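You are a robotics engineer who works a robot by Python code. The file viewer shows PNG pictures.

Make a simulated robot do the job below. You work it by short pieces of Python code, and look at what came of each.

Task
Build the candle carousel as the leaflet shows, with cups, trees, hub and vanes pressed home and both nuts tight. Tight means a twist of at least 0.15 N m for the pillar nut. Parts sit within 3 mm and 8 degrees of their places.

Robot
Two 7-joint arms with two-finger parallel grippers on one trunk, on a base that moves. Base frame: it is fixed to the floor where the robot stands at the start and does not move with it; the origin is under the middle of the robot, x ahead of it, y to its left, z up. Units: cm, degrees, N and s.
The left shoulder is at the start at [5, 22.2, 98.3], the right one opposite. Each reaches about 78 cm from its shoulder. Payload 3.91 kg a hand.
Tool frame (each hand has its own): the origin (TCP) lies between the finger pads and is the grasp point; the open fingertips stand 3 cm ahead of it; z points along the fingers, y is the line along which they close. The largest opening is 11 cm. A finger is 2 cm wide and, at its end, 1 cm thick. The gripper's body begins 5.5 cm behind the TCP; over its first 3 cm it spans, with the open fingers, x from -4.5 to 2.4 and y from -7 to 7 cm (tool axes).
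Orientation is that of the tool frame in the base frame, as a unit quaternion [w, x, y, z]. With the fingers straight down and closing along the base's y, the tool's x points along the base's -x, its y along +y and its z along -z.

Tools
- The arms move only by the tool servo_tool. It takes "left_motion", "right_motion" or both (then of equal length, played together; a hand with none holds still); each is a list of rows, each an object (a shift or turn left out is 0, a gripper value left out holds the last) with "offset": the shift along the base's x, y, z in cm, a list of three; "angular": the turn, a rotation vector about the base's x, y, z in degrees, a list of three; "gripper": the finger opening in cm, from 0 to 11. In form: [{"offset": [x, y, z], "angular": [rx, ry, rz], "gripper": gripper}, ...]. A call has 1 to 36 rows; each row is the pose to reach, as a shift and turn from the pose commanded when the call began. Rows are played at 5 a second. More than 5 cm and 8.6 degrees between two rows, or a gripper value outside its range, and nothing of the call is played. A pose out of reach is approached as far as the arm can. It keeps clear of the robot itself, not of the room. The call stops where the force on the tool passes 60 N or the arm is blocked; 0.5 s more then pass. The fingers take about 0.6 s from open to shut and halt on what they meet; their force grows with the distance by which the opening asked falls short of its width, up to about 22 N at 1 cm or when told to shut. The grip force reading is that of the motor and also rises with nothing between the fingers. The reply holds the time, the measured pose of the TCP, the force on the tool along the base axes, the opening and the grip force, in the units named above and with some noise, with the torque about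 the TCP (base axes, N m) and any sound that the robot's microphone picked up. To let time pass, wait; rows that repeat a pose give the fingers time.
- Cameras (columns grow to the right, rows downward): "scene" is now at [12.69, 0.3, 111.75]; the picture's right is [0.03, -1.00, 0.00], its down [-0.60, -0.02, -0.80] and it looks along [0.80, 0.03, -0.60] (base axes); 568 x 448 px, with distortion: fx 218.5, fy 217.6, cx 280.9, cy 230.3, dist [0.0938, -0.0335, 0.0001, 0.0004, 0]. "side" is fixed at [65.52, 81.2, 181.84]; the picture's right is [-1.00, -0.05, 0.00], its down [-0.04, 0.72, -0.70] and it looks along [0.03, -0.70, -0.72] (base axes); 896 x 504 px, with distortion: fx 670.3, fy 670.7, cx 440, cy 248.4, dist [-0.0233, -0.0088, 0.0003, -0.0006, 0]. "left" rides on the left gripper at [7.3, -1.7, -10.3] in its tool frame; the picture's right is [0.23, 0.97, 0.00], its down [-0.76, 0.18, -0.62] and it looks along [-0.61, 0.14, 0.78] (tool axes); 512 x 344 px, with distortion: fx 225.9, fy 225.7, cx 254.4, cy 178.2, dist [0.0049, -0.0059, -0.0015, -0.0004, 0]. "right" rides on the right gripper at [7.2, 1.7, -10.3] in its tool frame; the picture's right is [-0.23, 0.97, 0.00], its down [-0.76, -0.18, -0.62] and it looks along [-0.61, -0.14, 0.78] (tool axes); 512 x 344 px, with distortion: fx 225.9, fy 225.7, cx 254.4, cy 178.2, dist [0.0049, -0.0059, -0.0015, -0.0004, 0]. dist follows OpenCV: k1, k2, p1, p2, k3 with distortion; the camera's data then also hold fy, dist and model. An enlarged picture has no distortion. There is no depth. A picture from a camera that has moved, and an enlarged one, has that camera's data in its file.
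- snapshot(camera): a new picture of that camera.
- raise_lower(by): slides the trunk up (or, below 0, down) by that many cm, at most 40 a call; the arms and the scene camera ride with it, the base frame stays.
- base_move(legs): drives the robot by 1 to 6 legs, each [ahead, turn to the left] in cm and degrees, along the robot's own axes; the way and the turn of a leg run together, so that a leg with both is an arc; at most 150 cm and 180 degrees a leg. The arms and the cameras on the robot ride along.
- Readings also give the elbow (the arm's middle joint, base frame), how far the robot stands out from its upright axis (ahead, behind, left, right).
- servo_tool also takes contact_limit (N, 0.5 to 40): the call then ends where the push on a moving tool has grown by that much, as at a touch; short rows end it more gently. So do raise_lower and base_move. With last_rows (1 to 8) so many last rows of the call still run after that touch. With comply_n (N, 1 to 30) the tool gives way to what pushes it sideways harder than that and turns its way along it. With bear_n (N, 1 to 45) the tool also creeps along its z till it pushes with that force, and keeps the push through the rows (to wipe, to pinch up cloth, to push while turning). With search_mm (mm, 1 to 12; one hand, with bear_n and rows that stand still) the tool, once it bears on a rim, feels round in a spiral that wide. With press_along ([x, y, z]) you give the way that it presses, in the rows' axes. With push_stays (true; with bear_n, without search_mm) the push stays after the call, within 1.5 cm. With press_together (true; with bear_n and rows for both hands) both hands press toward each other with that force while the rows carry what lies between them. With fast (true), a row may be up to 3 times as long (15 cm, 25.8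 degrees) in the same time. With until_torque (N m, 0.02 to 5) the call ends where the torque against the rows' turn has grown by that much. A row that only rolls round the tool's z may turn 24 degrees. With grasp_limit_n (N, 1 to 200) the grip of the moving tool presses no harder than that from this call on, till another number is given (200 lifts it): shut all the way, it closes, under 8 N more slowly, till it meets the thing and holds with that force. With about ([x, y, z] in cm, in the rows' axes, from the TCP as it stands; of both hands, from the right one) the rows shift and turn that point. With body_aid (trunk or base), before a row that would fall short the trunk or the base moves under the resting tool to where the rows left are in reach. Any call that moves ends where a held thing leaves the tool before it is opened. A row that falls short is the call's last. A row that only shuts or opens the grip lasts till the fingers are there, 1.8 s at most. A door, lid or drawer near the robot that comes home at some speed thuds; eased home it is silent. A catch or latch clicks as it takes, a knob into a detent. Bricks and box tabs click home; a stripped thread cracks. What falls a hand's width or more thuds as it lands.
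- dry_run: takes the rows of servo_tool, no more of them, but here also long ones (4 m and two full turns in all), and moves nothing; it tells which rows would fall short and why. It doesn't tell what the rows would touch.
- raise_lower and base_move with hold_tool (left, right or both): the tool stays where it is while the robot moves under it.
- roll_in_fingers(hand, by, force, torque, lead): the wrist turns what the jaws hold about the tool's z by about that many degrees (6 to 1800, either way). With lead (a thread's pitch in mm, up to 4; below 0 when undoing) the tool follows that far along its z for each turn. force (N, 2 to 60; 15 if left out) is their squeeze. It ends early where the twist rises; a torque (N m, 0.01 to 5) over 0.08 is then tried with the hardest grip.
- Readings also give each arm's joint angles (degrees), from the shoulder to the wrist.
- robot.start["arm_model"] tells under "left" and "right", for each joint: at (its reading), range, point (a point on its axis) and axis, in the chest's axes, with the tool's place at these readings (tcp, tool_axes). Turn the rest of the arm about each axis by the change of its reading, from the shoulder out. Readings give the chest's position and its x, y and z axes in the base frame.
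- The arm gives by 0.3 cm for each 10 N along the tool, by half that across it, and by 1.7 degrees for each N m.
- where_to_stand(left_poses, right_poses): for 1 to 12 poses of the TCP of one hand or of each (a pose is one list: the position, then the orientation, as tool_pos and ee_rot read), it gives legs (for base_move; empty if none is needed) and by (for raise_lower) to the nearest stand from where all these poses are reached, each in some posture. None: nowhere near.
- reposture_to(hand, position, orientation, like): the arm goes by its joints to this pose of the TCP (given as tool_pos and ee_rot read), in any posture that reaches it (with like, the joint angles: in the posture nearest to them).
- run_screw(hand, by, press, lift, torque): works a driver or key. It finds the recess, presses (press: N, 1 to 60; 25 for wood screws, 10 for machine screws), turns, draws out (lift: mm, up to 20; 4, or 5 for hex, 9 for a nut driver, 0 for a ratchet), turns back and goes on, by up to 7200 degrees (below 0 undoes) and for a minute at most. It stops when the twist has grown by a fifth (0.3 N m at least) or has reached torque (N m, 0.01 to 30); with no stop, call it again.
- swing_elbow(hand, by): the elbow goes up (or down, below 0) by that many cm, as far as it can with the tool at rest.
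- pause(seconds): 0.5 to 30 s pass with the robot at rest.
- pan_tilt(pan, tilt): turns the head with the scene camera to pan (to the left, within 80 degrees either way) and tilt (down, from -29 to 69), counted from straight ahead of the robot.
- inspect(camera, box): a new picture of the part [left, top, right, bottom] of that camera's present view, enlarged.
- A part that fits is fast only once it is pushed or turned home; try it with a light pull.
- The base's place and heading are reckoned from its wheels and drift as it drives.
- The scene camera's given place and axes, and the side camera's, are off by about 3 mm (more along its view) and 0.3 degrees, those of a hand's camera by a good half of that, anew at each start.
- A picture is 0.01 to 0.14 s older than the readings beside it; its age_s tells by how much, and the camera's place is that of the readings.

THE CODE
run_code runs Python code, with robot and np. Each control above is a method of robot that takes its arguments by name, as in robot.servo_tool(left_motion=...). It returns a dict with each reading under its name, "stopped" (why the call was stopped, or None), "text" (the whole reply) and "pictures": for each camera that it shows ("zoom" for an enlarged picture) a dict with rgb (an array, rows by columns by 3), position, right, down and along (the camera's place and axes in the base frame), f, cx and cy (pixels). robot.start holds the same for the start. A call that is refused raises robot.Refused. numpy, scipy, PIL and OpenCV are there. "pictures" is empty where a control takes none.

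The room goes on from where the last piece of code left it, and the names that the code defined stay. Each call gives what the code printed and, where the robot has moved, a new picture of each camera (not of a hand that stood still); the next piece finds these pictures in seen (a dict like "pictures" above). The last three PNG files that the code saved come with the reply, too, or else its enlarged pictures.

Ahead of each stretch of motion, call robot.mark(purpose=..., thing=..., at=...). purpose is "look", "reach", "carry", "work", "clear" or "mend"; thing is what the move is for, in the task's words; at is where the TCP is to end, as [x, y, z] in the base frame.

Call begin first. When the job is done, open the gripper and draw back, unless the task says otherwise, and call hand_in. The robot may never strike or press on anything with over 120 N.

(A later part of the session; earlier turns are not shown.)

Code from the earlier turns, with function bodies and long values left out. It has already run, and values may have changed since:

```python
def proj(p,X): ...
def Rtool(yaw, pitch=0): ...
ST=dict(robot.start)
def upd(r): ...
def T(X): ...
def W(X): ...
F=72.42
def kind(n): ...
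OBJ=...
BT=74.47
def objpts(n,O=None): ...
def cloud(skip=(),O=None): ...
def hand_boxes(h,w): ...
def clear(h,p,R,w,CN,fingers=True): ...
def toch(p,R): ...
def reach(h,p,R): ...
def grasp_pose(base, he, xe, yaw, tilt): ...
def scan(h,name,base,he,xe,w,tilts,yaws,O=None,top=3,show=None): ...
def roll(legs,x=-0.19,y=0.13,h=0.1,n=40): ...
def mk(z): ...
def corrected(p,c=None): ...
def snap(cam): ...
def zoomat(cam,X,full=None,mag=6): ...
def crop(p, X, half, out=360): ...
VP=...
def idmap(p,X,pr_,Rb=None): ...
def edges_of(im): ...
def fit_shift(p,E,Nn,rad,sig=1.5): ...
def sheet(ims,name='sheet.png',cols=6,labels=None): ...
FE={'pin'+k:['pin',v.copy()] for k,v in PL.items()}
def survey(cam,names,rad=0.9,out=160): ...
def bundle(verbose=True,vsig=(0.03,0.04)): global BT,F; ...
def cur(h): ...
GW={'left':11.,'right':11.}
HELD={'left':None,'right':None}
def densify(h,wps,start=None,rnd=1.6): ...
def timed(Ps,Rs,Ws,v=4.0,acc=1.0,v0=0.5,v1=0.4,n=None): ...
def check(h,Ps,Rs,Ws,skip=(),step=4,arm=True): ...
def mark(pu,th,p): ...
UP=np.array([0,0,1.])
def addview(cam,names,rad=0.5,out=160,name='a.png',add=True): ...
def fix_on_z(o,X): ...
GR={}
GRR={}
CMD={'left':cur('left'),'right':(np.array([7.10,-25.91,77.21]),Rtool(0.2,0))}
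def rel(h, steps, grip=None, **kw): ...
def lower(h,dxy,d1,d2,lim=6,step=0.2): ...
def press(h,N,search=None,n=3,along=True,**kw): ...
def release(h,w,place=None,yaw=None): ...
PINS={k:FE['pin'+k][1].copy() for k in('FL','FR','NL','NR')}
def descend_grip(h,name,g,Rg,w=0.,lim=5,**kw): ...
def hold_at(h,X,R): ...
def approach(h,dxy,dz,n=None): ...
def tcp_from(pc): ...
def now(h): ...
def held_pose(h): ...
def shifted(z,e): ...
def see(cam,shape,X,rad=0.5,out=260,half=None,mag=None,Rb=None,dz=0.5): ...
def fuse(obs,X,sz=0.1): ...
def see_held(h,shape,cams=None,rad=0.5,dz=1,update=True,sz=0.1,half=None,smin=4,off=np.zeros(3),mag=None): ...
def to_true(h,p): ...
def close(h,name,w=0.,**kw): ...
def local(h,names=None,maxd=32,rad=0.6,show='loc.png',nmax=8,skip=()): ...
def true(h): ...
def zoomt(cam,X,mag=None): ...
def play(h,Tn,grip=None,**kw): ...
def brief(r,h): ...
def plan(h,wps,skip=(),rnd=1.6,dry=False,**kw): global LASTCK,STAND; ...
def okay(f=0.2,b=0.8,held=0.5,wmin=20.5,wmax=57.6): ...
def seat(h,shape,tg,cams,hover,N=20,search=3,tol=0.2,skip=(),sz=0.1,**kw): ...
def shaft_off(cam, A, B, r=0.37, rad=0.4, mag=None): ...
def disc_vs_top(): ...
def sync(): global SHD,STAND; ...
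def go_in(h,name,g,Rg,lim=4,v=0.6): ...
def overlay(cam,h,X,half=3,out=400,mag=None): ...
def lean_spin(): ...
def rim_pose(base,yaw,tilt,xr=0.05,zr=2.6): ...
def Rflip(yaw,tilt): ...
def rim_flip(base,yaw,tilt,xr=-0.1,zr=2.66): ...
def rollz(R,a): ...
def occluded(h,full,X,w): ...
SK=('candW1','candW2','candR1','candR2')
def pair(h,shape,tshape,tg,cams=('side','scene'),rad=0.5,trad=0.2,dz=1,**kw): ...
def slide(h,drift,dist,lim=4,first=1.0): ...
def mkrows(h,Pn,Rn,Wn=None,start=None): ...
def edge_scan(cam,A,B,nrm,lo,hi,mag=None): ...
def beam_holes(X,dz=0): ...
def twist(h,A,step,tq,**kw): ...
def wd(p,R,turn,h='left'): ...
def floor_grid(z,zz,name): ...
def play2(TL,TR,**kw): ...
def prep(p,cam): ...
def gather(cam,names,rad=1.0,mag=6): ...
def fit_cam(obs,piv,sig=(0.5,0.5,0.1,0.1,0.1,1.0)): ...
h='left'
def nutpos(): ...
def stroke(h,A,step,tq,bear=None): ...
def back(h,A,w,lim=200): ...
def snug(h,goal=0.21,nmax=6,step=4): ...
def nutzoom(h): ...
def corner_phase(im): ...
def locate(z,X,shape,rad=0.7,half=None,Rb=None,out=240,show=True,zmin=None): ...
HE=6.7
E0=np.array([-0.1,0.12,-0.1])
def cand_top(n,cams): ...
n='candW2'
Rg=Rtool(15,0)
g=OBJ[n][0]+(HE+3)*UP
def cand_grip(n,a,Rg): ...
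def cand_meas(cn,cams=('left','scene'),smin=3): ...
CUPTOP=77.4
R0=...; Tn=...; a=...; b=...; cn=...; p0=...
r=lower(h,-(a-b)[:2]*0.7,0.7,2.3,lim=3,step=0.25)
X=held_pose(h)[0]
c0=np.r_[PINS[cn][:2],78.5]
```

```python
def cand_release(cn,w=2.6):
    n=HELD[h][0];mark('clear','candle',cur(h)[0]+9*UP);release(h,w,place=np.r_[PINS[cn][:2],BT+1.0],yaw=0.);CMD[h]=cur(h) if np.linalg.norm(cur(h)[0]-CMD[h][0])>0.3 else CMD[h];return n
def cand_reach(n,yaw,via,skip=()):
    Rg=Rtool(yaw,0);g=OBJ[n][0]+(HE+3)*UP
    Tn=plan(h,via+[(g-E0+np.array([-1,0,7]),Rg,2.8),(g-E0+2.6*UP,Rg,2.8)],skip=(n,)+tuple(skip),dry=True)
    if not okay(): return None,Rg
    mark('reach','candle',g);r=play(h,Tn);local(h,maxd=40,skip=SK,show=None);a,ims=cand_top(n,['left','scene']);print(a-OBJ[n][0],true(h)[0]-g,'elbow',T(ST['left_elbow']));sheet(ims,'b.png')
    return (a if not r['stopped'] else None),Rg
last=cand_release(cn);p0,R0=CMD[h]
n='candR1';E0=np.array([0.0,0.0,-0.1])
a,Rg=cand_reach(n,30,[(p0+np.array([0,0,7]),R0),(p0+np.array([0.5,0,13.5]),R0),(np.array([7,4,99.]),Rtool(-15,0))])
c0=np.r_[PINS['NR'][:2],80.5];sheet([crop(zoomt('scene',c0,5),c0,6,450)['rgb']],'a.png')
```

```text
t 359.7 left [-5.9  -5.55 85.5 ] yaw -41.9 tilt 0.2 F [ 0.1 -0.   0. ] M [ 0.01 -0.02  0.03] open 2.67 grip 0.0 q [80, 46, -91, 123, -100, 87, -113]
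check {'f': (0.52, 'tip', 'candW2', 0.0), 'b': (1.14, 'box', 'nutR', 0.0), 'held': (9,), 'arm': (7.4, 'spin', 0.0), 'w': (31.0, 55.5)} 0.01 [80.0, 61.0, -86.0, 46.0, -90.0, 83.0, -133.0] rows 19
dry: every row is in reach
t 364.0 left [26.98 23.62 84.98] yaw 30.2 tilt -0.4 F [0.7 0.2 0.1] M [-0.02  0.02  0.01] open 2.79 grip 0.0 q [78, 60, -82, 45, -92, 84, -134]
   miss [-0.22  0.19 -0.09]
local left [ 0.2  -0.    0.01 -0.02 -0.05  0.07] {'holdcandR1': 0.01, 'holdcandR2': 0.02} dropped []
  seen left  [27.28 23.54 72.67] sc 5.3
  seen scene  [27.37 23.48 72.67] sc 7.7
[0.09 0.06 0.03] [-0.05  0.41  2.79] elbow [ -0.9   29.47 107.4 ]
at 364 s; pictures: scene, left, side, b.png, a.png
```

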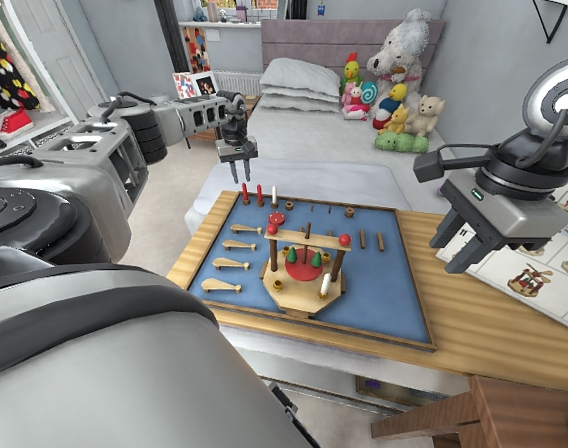

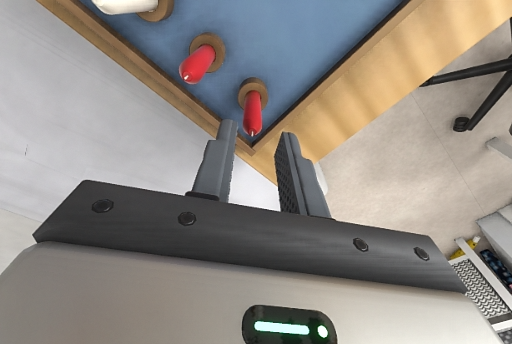

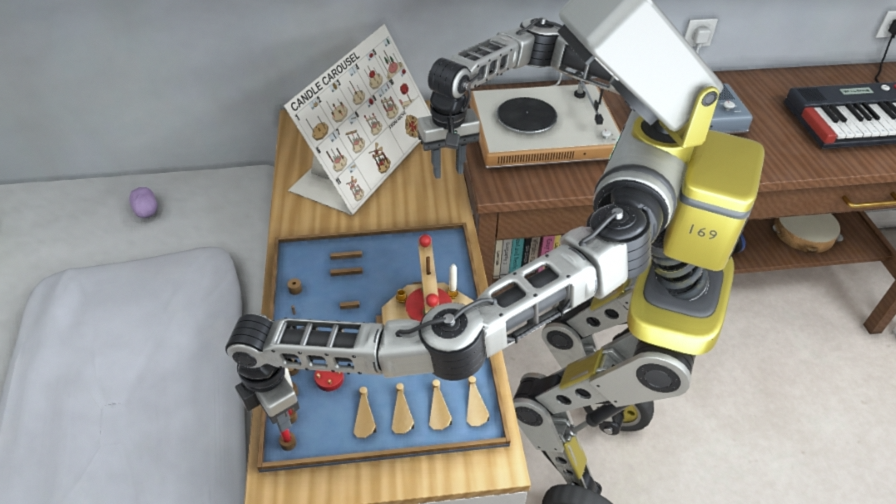

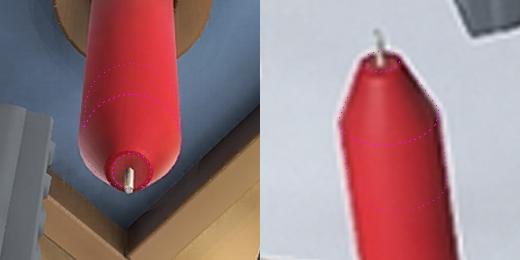

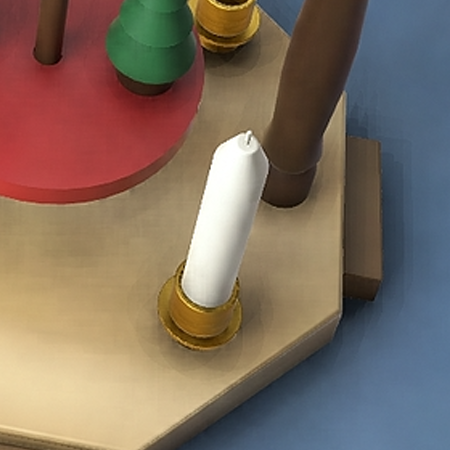

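```python
if cand_grip(n,a,Rg):
    cn='NL';Rp=Rtool(45,0);tg=np.r_[PINS[cn][:2],CUPTOP];E0=np.array([-0.15,0,-0.1]);pp=hold_at(h,tg+1.0*UP,Rp)-E0;p0,R0=CMD[h];zt=HE+3
    Tn=plan(h,[(p0+5*UP,R0),(np.array([12,19,82.5+zt]),Rtool(35,0)),(np.array([-3.5,13.3,84+zt]),Rtool(42,0)),(np.r_[pp[:2]+[-0.3,0.5],83.5+zt],Rp),(pp,Rp)],skip=('hold'+n,),dry=True)
    if okay():
        mark('carry','candle',hold_at(h,np.r_[PINS[cn][:2],BT+1.1],Rp));r=play(h,Tn);print(T(ST['left_elbow']))
        a,b,ims=cand_meas(cn);sheet(ims,'a.png')
```

```text
check {'f': (1.61, 'finger', 'candR2', 1.0), 'b': (4, '', '', 0.0), 'held': (9,), 'arm': (9,), 'w': (55.5, 56.0)} 0.01 [74.0, 58.0, -83.0, 43.0, -91.0, 80.0, -135.0] rows 5
t 365.6 left [27.39 23.08 82.33] yaw 29.9 tilt -0.3 F [ 0.5  0.5 -0.3] M [-0.01  0.   -0.02] open 2.79 grip 0.1 q [74, 58, -82, 41, -91, 80, -135]
   miss [ 0.06 -0.    0.06]
t 366.1 left [27.39 23.1  82.33] yaw 30.1 tilt -0.4 F [-0.5 -0.5 -0.2] M [-0.01  0.    0.01] open 1.28 grip 21.8 q [74, 58, -82, 41, -91, 80, -135]
local left [ 0.05  0.04  0.    0.   -0.01  0.03] {'holdcandR1': 0.01, 'holdcandR2': 0.01} dropped []
   in tool [0.01 0.18 9.75]
check {'f': (1.65, 'finger', 'beam', 1.0), 'b': (1.74, 'rail', 'spin', 1.0), 'held': (1.12, 'cupL', 1.0), 'arm': (9,), 'w': (23.9, 56.0)} 0.0 [77.0, 71.0, -85.0, 138.0, -98.0, 89.0, -36.0] rows 16
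dry: every row is in reach
t 369.7 left [-5.76  5.31 88.09] yaw 45.1 tilt -0.2 F [-1.3  0.4  0.3] M [ 0.02 -0.02  0.01] open 1.28 grip 22.3 q [72, 70, -79, 138, -99, 90, -37]
   miss [-0.06 -0.01 -0.16]
[ -3.27  34.29 107.48]
local left [ 0.08  0.01 -0.2  -0.04 -0.08  0.01] {'cupFL': 0.05, 'vane4': 0.03, 'vane3': 0.04, 'cupFR': 0.01} dropped []
  seen left candbot [-5.79  5.61 78.29] sc 9.7
  seen scene candbot [-5.56  5.48 78.29] sc 10.1
  seen left cup [-5.73  5.37 74.76] sc 7.9
  seen scene cup [-5.79  5.38 74.76] sc 8.4
candle [-5.76  5.5  78.5 ] pred [-5.69  5.44 78.29] cup [-5.75  5.38 74.75] [-5.86  5.32 74.76] diff [-0.01  0.12  3.74]
at 370 s; pictures: scene, left, side, a.png
```

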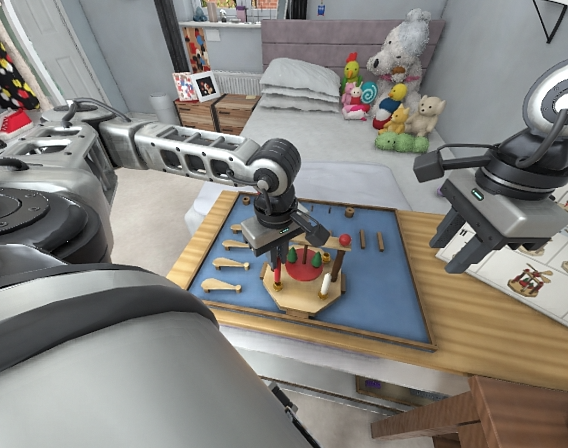

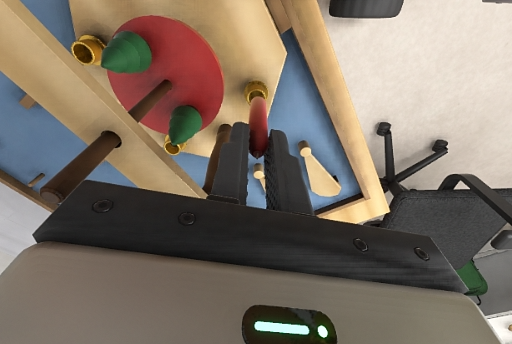

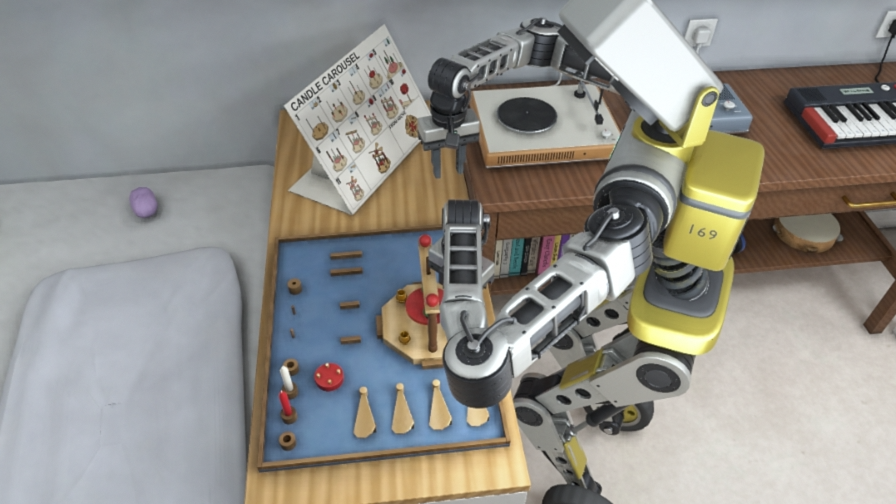

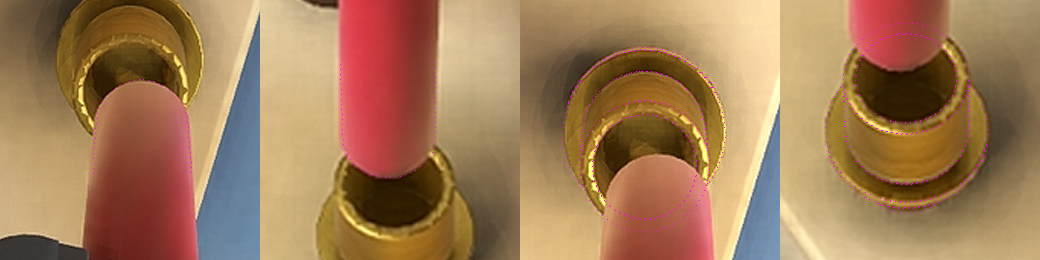

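```python
def cand_in(a,b,cn,k=0.85):
    r=lower(h,-(a-b)[:2]*k,0.7,2.3,lim=3,step=0.25)
    local(h,maxd=40,skip=SK+('cup'+cn,),show=None);X=held_pose(h)[0];print('foot',X,X[2]-BT)
    c0=np.r_[PINS[cn][:2],78.5]
    sheet([crop(zoomt(c,c0,6 if c!='left' else 3),c0,4,450)['rgb'] for c in ['scene','left']],'c.png');return X[2]-BT<1.15
if cand_in(a,b,cn):
    cand_release(cn);p0,R0=CMD[h];E0=np.array([0.05,0.0,-0.05])
    n='candW1';a,Rg=cand_reach(n,95,[(p0+np.array([0,0,5]),R0),(p0+np.array([0,0.5,11.5]),R0),(np.array([5,10,97.]),Rtool(62,0))])
```

```text
t 372.9 left [-5.77  5.21 85.37] yaw 45.0 tilt -0.2 F [ 1.8 -0.2  0.6] M [ 0.01 -0.05  0.01] open 1.27 grip 22.2 q [74, 70, -88, 136, -103, 85, -37]
   >> stopped in row 12 (left hand): the force on the tool changed by as much as was asked; the commanded pose now lies on the row's line, as far along as the tool got
   miss [-0.07 -0.01  0.12]
local left [ 0.08 -0.03 -0.19 -0.07 -0.04  0.13] {'vane4': 0.02, 'vane3': 0.01, 'cupFR': 0.01} dropped []
foot [-5.63  5.39 75.51] 0.7626334951709879
t 373.4 left [-5.78  5.22 85.37] yaw 45.0 tilt -0.2 F [ 0.7 -1.5  0.3] M [0.02 0.03 0.  ] open 2.55 grip 0.1 q [74, 70, -88, 136, -103, 85, -37]
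check {'f': (0.49, 'tip', 'candR1', 0.0), 'b': (0.98, 'box', 'nutL', 0.0), 'held': (9,), 'arm': (8.5, 'spin', 0.0), 'w': (24.6, 55.2)} 0.0 [79.0, 51.0, -82.0, 47.0, -95.0, 85.0, -57.0] rows 16
dry: every row is in reach
t 377.2 left [27.31 12.93 85.22] yaw 95.0 tilt 0.2 F [-0.  -0.8  0.4] M [ 0.04 -0.01 -0.02] open 2.79 grip 0.1 q [79, 50, -82, 46, -95, 85, -57]
   miss [ 0.21 -0.07  0.2 ]
local left [ 0.17  0.27 -0.1   0.04 -0.45  0.19] {'holdcandW1': 0.02, 'holdcandW2': 0.02, 'holdcandR2': 0.03, 'hub': 0.05, 'vane1': 0.04, 'vane2': 0.03, 'vane3': 0.01} dropped []
  seen left  [27.1  13.08 72.67] sc 5.6
  seen scene  [27.89 13.18 72.67] sc 4.1
[0.08 0.   0.29] [0.09 0.26 2.66] elbow [  0.82  24.44 106.99]
at 377 s; pictures: scene, left, side, c.png, b.png
```

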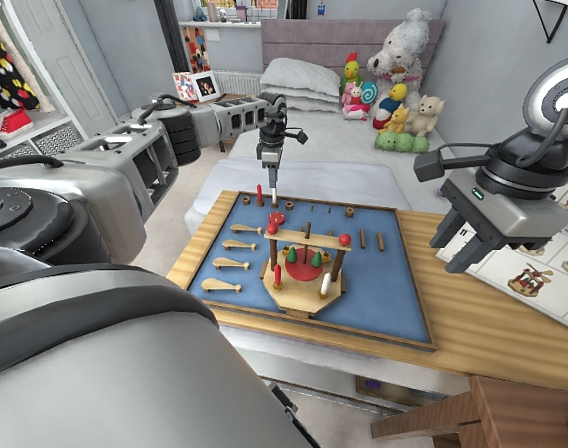

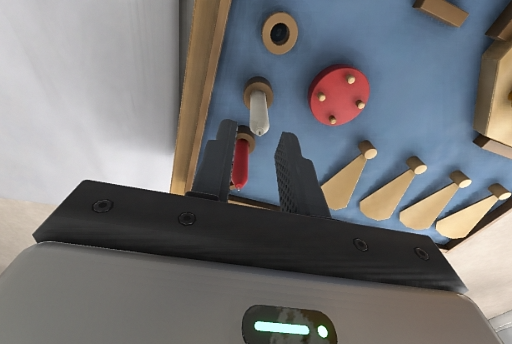

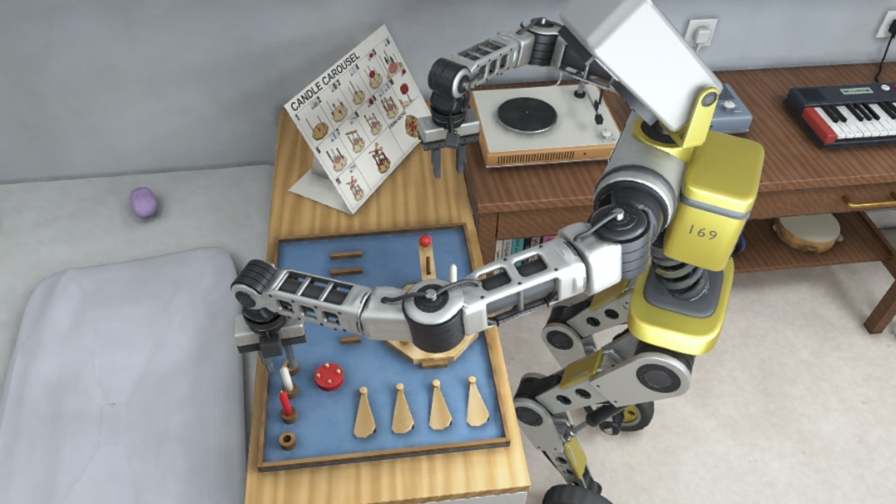

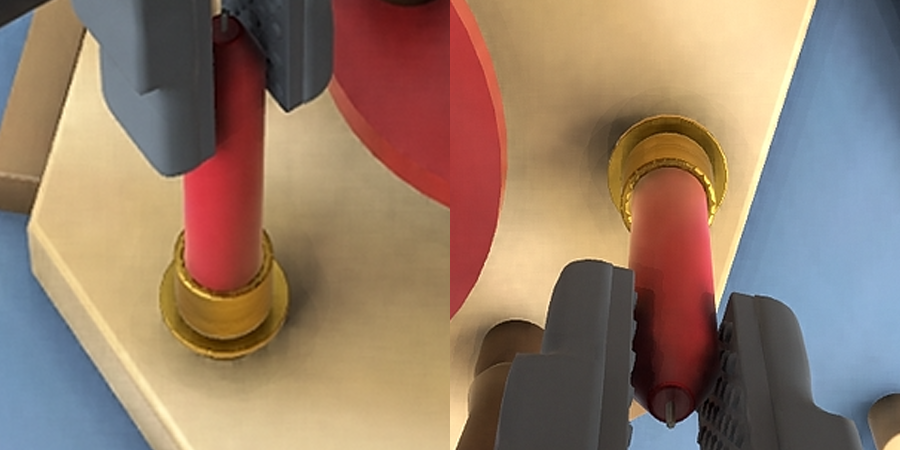

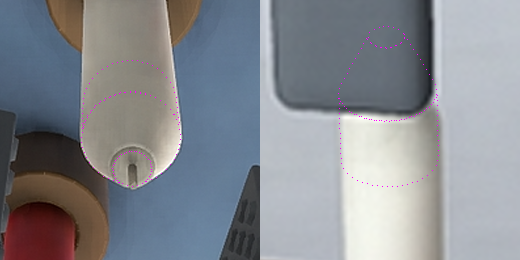

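```python
HE=6.8;a=np.array([27.11,13.07,F])
if cand_grip(n,a,Rg):
    cn='FL';Rp=Rtool(140,0);tg=np.r_[PINS[cn][:2],CUPTOP];E0=np.array([0.0,0.1,-0.15]);pp=hold_at(h,tg+1.0*UP,Rp)-E0;p0,R0=CMD[h];zt=HE+3
    fin=hold_at(h,np.r_[PINS[cn][:2],BT+0.8],Rp);print('final clearance',clear(h,fin,Rp,2.6,cloud(skip=(n,))))
    Tn=plan(h,[(p0+5*UP,R0),(np.array([15,9.5,81.5+zt]),Rtool(125,0)),(np.r_[pp[:2]+[0.8,0.2],82.5+zt],Rp),(pp,Rp)],skip=('hold'+n,),dry=True)
    if okay():
        mark('carry','candle',fin);r=play(h,Tn);print(T(ST['left_elbow']))
        a,b,ims=cand_meas(cn);sheet(ims,'a.png')
```

```text
check {'f': (3.78, 'tip', 'candR2', 0.57), 'b': (4, '', '', 0.0), 'held': (9,), 'arm': (9,), 'w': (55.2, 55.4)} 0.01 [76.0, 49.0, -82.0, 46.0, -95.0, 82.0, -57.0] rows 5
t 378.6 left [27.04 12.8  82.64] yaw 95.1 tilt 0.2 F [-0.6 -0.6  0.8] M [0.   0.03 0.  ] open 2.79 grip 0.0 q [76, 49, -82, 45, -95, 82, -58]
   miss [ 0.06 -0.01  0.18]
t 379.1 left [27.04 12.8  82.64] yaw 95.1 tilt 0.2 F [0.1 0.4 0.8] M [-0.02 -0.03 -0.04] open 1.25 grip 21.6 q [76, 49, -82, 45, -95, 82, -58]
local left [ 0.29  0.2  -0.14 -0.01 -0.25  0.03] {'holdcandW1': 0.03, 'holdcandW2': 0.04, 'hub': 0.05, 'vane1': 0.03, 'vane2': 0.04, 'vane3': 0.02} dropped []
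   in tool [ 0.04 -0.    9.74]
final clearance ((1.26, 'finger', 'beam'), (0.92, 'box', 'nutL'))
check {'f': (1.69, 'finger', 'beam', 1.0), 'b': (1.6, 'rail', 'spin', 1.0), 'held': (1.18, 'cupM', 1.0), 'arm': (9,), 'w': (34.5, 55.4)} 0.0 [77.0, 68.0, -82.0, 116.0, -96.0, 89.0, 39.0] rows 12
dry: every row is in reach
t 381.9 left [ 4.7   5.08 88.3 ] yaw 139.7 tilt 0.3 F [ 0.6  0.1 -0.4] M [-0.02 -0.01  0.04] open 1.25 grip 22.4 q [76, 68, -80, 116, -96, 90, 39]
   miss [-0.03 -0.03  0.01]
[ -2.74  32.89 107.87]
local left [ 0.    0.24 -0.19  0.   -0.14 -0.07] {'cupFR': 0.02, 'vane2': 0.02, 'vane3': 0.02, 'vane1': 0.03} dropped []
  seen left candbot [ 4.87  5.3  78.5 ] sc 10.8
  seen scene candbot [ 5.05  5.26 78.5 ] sc 11.4
  seen left cup [ 4.92  5.18 74.75] sc 7.4
  seen scene cup [ 4.84  5.15 74.75] sc 8.2
candle [ 4.93  5.26 78.61] pred [ 4.81  5.28 78.5 ] cup [ 4.89  5.17 74.74] [ 4.76  5.18 74.75] diff [0.04 0.09 3.87]
at 382 s; pictures: scene, left, side, a.png
```

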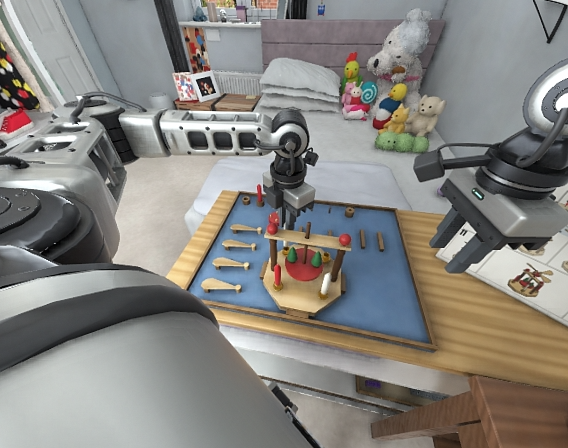

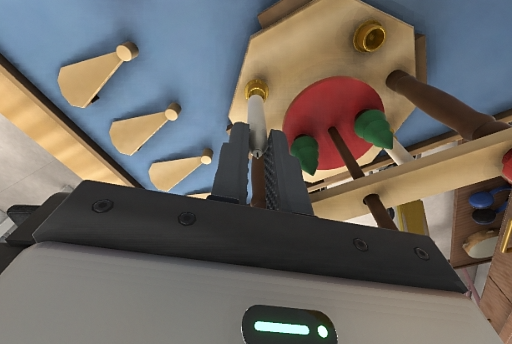

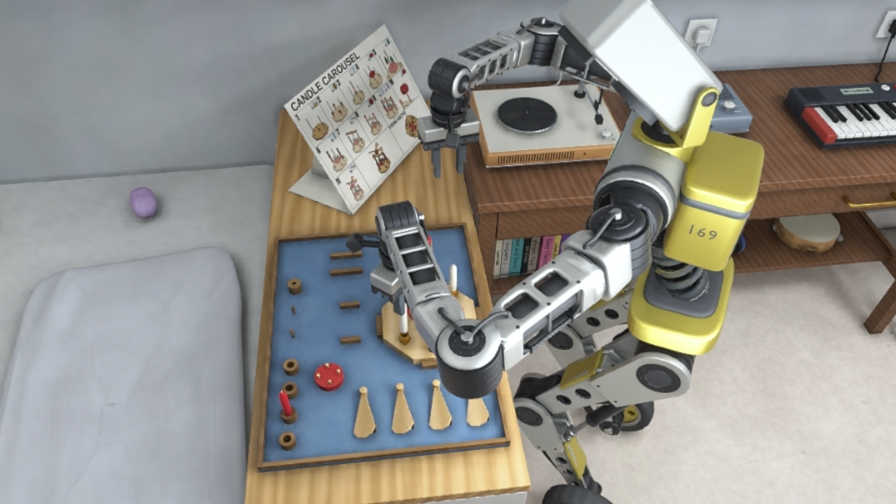

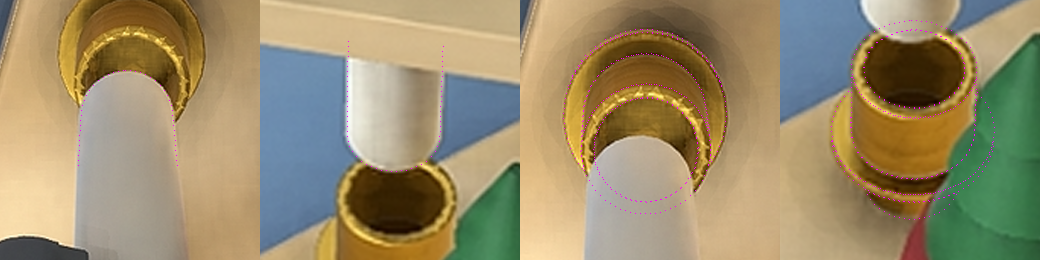

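```python
def cand_in(a,b,cn,k=0.85):
    d=a[2]-CUPTOP-0.35
    r=lower(h,-(a-b)[:2]*k,d,2.45,lim=3,step=0.25)
    local(h,maxd=40,skip=SK+('cup'+cn,),show=None);X=held_pose(h)[0];print('foot',X,X[2]-BT)
    c0=np.r_[PINS[cn][:2],78.5]
    sheet([crop(zoomt(c,c0,6 if c!='left' else 3),c0,4,450)['rgb'] for c in ['scene','left']],'c.png');return X[2]-BT<1.15 and bool(r['stopped'])
if cand_in(a,b,cn):
    cand_release(cn);p0,R0=CMD[h];E0=np.array([0.1,0.15,-0.1])
    n='candR2';a,Rg=cand_reach(n,185,[(p0+np.array([0,0,4.5]),R0),(p0+np.array([3.5,1,7]),R0),(np.array([17,12,92.]),Rtool(165,0))])
```

```text
t 384.7 left [ 4.82  5.09 85.74] yaw 140.1 tilt 0.0 F [-0.2  0.3  1.4] M [-0.   -0.01  0.04] open 1.25 grip 22.2 q [72, 67, -82, 115, -99, 86, 39]
   >> stopped in row 11 (left hand): the force on the tool changed by as much as was asked; the commanded pose now lies on the row's line, as far along as the tool got
   miss [0.12 0.06 0.76]
local left [ 0.04  0.12 -0.19 -0.04 -0.16 -0.15] {'cupFR': 0.03, 'vane2': 0.02, 'vane3': 0.03, 'vane1': 0.03} dropped []
foot [ 4.76  5.24 75.86] 1.1107590901378757
t 385.2 left [ 4.8   5.11 85.72] yaw 140.1 tilt 0.0 F [-0.6  1.1 -0.6] M [-0.02 -0.01 -0.01] open 2.66 grip 0.0 q [72, 67, -82, 115, -99, 86, 39]
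check {'f': (0.6, 'tip', 'candW1', 0.0), 'b': (1.38, 'box', 'nutL', 0.0), 'held': (9,), 'arm': (8.7, 'spin', 0.0), 'w': (34.7, 55.1)} 0.0 [76.0, 56.0, -78.0, 48.0, -96.0, 85.0, 28.0] rows 12
dry: every row is in reach
t 388.1 left [26.98 18.12 85.01] yaw -175.2 tilt 0.1 F [-0.1  0.   0. ] M [ 0.02 -0.01  0.01] open 2.78 grip 0.1 q [75, 56, -76, 48, -97, 86, 28]
   miss [-0.09  0.05 -0.16]
local left [ 0.1   0.38 -0.13  0.14 -0.03  0.06] {'holdcandR2': 0.01, 'holdcandW1': 0.01, 'holdcandR1': 0.01, 'holdcandW2': 0.01} dropped []
  seen left  [27.08 18.2  72.67] sc 5.6
  seen scene  [27.31 18.26 72.67] sc 7.6
[-0.03 -0.01  0.08] [-0.15 -0.03  2.68] elbow [ -0.4   27.52 106.61]
at 388 s; pictures: scene, left, side, c.png, b.png
```

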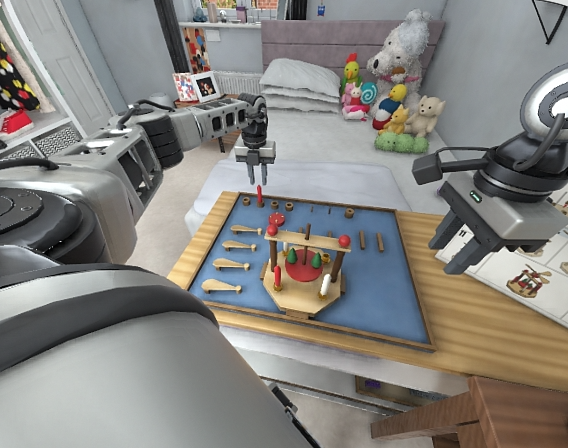

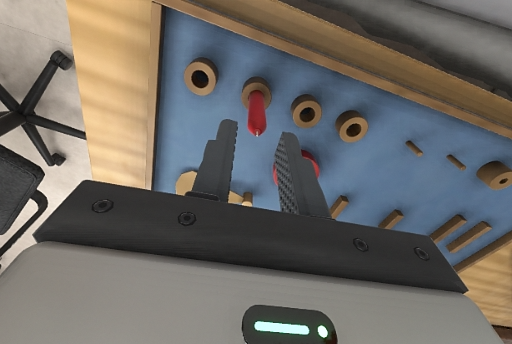

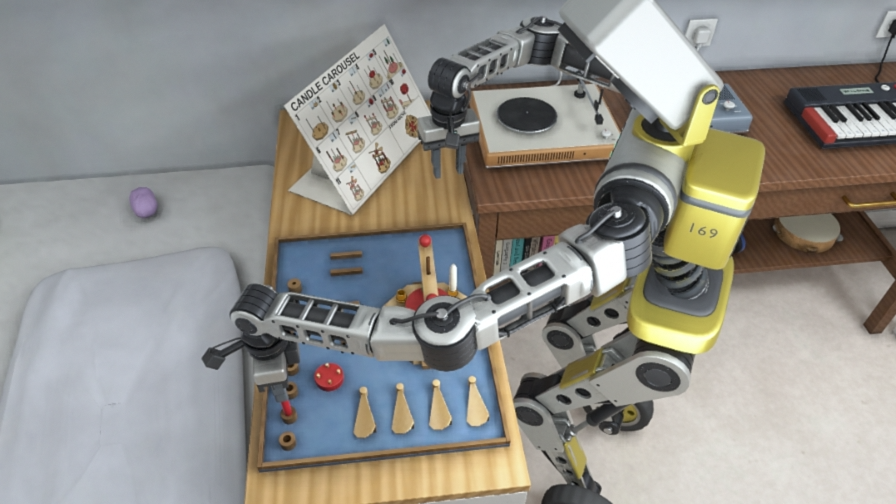

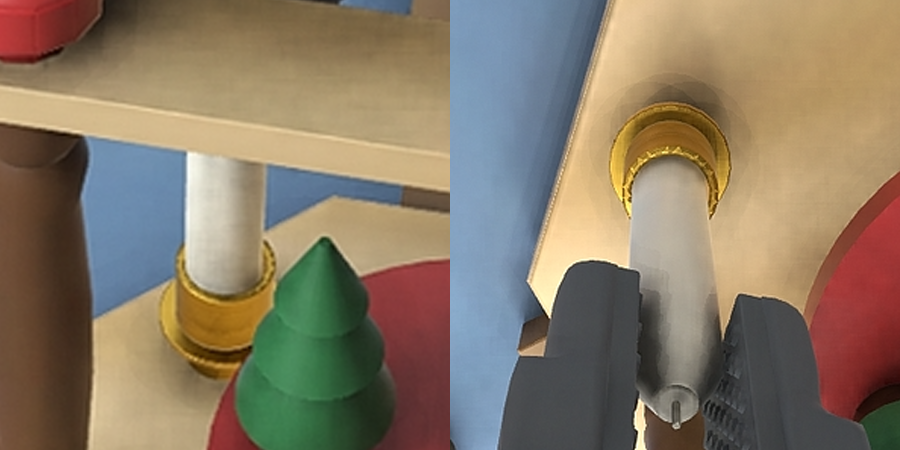

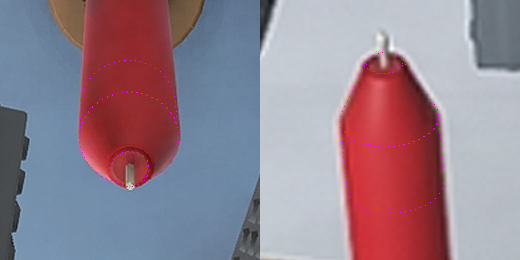

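```python
if cand_grip(n,a,Rg):
    cn='FR';Rp=Rtool(218,0);tg=np.r_[PINS[cn][:2],CUPTOP];E0=np.array([0.0,0.2,-0.15]);pp=hold_at(h,tg+1.0*UP,Rp)-E0;p0,R0=CMD[h];zt=HE+3
    fin=hold_at(h,np.r_[PINS[cn][:2],BT+0.8],Rp);print('final clearance',clear(h,fin,Rp,2.6,cloud(skip=(n,))))
    Tn=plan(h,[(p0+5*UP,R0),(np.array([15,4,81.5+zt]),Rtool(205,0)),(np.r_[pp[:2]+[1.0,0.6],82.5+zt],Rp),(pp,Rp)],skip=('hold'+n,),dry=True)
    if okay():
        mark('carry','candle',fin);r=play(h,Tn);print(T(ST['left_elbow']))
        a,b,ims=cand_meas(cn);sheet(ims,'a.png')
```

```text
check {'f': (4, '', '', 0.0), 'b': (4, '', '', 0.0), 'held': (9,), 'arm': (9,), 'w': (55.1, 55.7)} 0.0 [72.0, 54.0, -76.0, 45.0, -97.0, 82.0, 27.0] rows 5
t 389.5 left [27.11 17.96 82.42] yaw -175.2 tilt 0.1 F [ 0.2  0.3 -0.3] M [-0.   -0.01  0.01] open 2.78 grip 0.0 q [72, 54, -76, 45, -97, 82, 26]
   miss [-0.08 -0.13 -0.07]
t 390.1 left [27.1  17.98 82.43] yaw -175.2 tilt 0.1 F [-0.6  0.2 -0.7] M [ 0.03 -0.    0.02] open 1.28 grip 21.7 q [72, 54, -76, 45, -97, 82, 26]
local left [ 0.06  0.37 -0.07  0.1  -0.01  0.06] {'holdcandR2': 0.0, 'holdcandW1': 0.01, 'holdcandR1': 0.01, 'holdcandW2': 0.02} dropped []
   in tool [-0.1   0.05  9.77]
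final clearance ((1.38, 'finger', 'beam'), (0.98, 'box', 'nutR'))
check {'f': (1.8, 'finger', 'beam', 1.0), 'b': (1.77, 'rail', 'spin', 1.0), 'held': (1.18, 'cupR', 1.0), 'arm': (9,), 'w': (39.4, 55.6)} 0.0 [74.0, 47.0, -77.0, 103.0, -100.0, 94.0, 125.0] rows 14
dry: every row is in reach
t 393.3 left [ 4.54 -5.63 88.24] yaw -142.3 tilt -0.3 F [ 0.5 -0.4 -1.2] M [-0.02  0.02  0.  ] open 1.28 grip 22.1 q [76, 47, -80, 104, -99, 92, 125]
   miss [-0.17 -0.07 -0.08]
[  1.31  22.9  106.43]
local left [-0.14  0.1  -0.07  0.18  0.02  0.24] {'cupNR': 0.04, 'cupNL': 0.05} dropped []
  seen left candbot [ 4.47 -5.6  78.41] sc 11.1
  seen scene candbot [ 4.84 -5.54 78.41] sc 7.3
  seen left cup [ 4.59 -5.45 74.75] sc 7.3
  seen scene cup [ 4.62 -5.45 74.75] sc 8.4
candle [ 4.57 -5.52 78.65] pred [ 4.45 -5.53 78.41] cup [ 4.6  -5.45 74.75] [ 4.63 -5.42 74.75] diff [-0.03 -0.07  3.9 ]
at 393 s; pictures: scene, left, side, a.png
```

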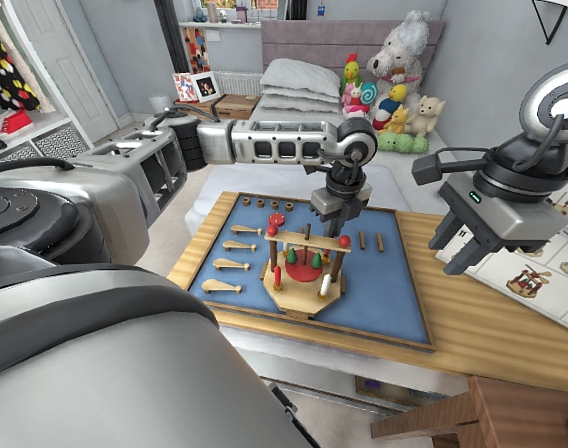

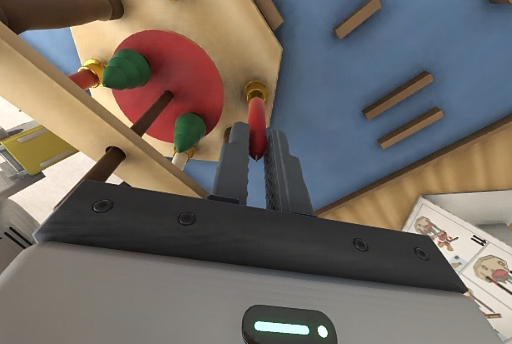

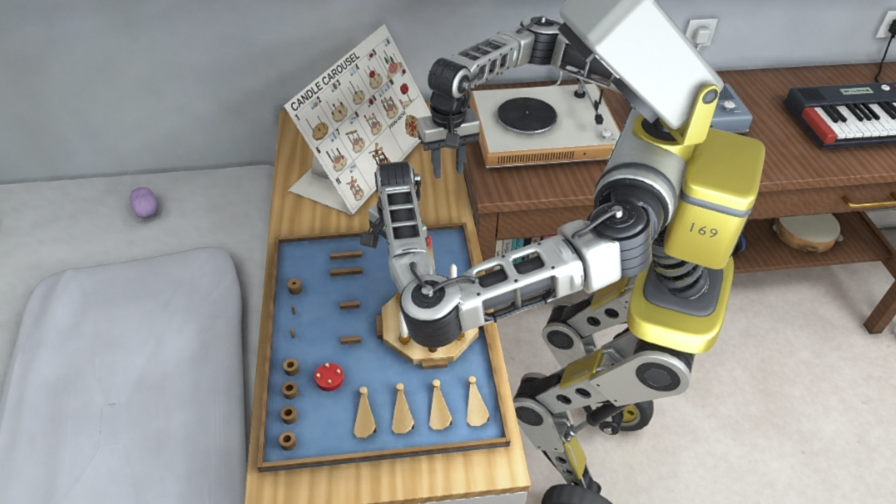

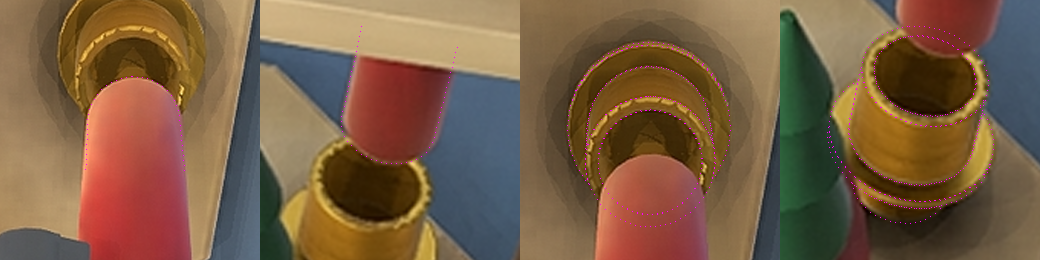

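```python
if cand_in(a,b,cn):
    cand_release(cn);p0,R0=CMD[h];E0=np.array([0.08,0.3,-0.1])
    Rg=Rtool(187,0);g=OBJ['hub'][0]+3.35*UP
    print(clear(h,g,Rg,6.8,cloud(skip=('hub',))))
    Tn=plan(h,[(p0+np.array([0,0,4.5]),R0,2.6),(p0+np.array([4,1.5,6.5]),R0,3.0),(g-E0+np.array([-2,-2.5,10]),Rtool(192,0),6.8),(g-E0+5.5*UP,Rg,6.8),(g-E0+2.8*UP,Rg,6.8)],skip=('hub',),dry=True)
    if okay():
        mark('reach','hub',g);r=play(h,Tn);local(h,maxd=40,skip=SK,show='b.png');print(true(h)[0]-g,'elbow',T(ST['left_elbow']))
        c0=OBJ['hub'][0]+1.65*UP;sheet([crop(zoomt(c,c0,m),c0,3.5,500)['rgb'] for c,m in [('left',3),('scene',6),('side',6)]],'a.png')
```

```text
t 396.1 left [ 4.73 -5.51 85.45] yaw -142.3 tilt -0.3 F [0.4 0.6 0.5] M [0.   0.   0.01] open 1.28 grip 22.7 q [74, 47, -81, 103, -102, 90, 124]
   >> stopped in row 11 (left hand): the force on the tool changed by as much as was asked; the commanded pose now lies on the row's line, as far along as the tool got
   miss [-0.   -0.01  0.48]
local left [-0.24 -0.05  0.14  0.02  0.09  0.07] {'cupNL': 0.01} dropped []
foot [ 4.54 -5.58 75.92] 1.1688414106439353
at 396 s; pictures: scene, left, side, c.png
```

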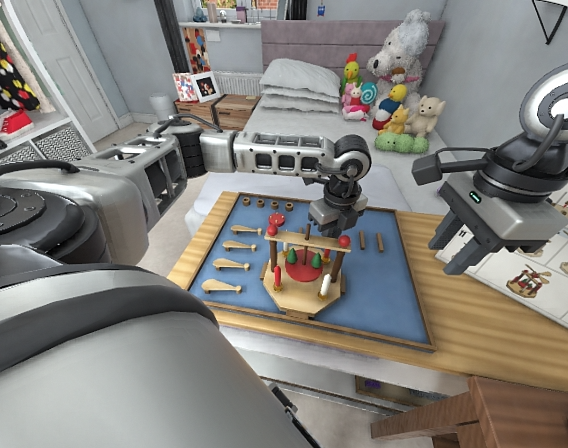

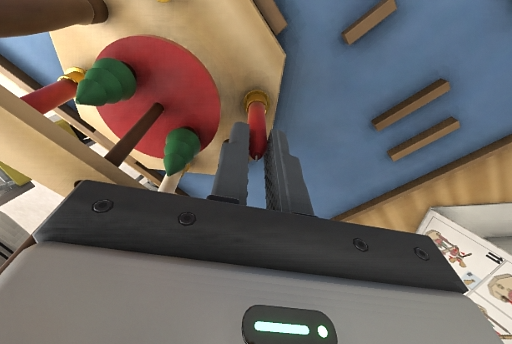

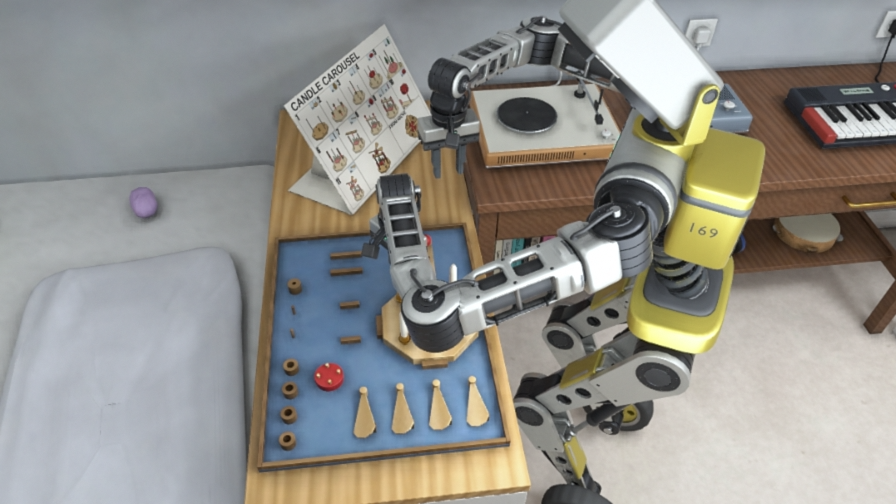

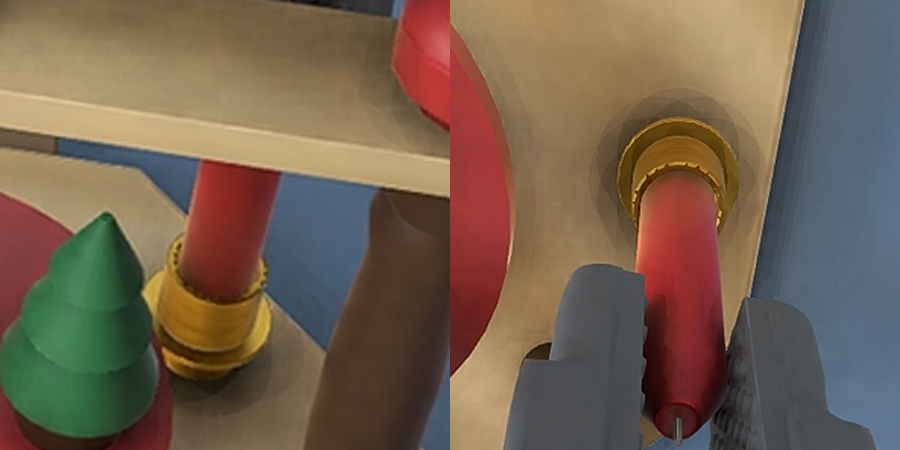

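```python
cand_release(cn);p0,R0=CMD[h];E0=np.array([0.08,0.3,-0.1])
Rg=Rtool(187,0);g=OBJ['hub'][0]+3.35*UP
print(clear(h,g,Rg,6.8,cloud(skip=('hub',))))
Tn=plan(h,[(p0+np.array([0,0,4.5]),R0,2.6),(p0+np.array([4,1.5,6.5]),R0,3.0),(g-E0+np.array([-2,-2.5,10]),Rtool(192,0),6.8),(g-E0+5.5*UP,Rg,6.8),(g-E0+2.8*UP,Rg,6.8)],skip=('hub',),dry=True)
if okay():
    mark('reach','hub',g);r=play(h,Tn);local(h,maxd=40,skip=SK,show='b.png');print(true(h)[0]-g,'elbow',T(ST['left_elbow']))
    c0=OBJ['hub'][0]+1.65*UP;sheet([crop(zoomt(c,c0,m),c0,3.5,500)['rgb'] for c,m in [('left',3),('scene',6),('side',6)]],'a.png')
```

```text
t 396.6 left [ 4.73 -5.5  85.44] yaw -142.3 tilt -0.3 F [-0.2  0.4  0.6] M [ 0.01 -0.06  0.02] open 2.66 grip 0.1 q [74, 47, -81, 103, -102, 90, 124]
((3.97, 'finger', 'rails'), (4, '', ''))
check {'f': (0.48, 'tip', 'candR2', 0.0), 'b': (1.06, 'box', 'nutR', 0.0), 'held': (9,), 'arm': (7.3, 'spin', 0.0), 'w': (39.5, 49.6)} 0.0 [68.0, 58.0, -81.0, 72.0, -98.0, 77.0, 53.0] rows 12
dry: every row is in reach
t 399.6 left [19.7  10.47 79.13] yaw -172.8 tilt 0.2 F [-0.8 -0.2 -0.1] M [ 0.01 -0.    0.01] open 6.8 grip 0.0 q [66, 58, -79, 72, -99, 78, 53]
   miss [-0.06 -0.06  0.21]
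local left [ 0.01  0.29 -0.09  0.04  0.01  0.03] {'hub': 0.0, 'holdcandW2': 0.01} dropped []
[ 0.   -0.09  2.89] elbow [ -1.29  29.23 104.3 ]
at 400 s; pictures: scene, left, side, b.png, a.png
```

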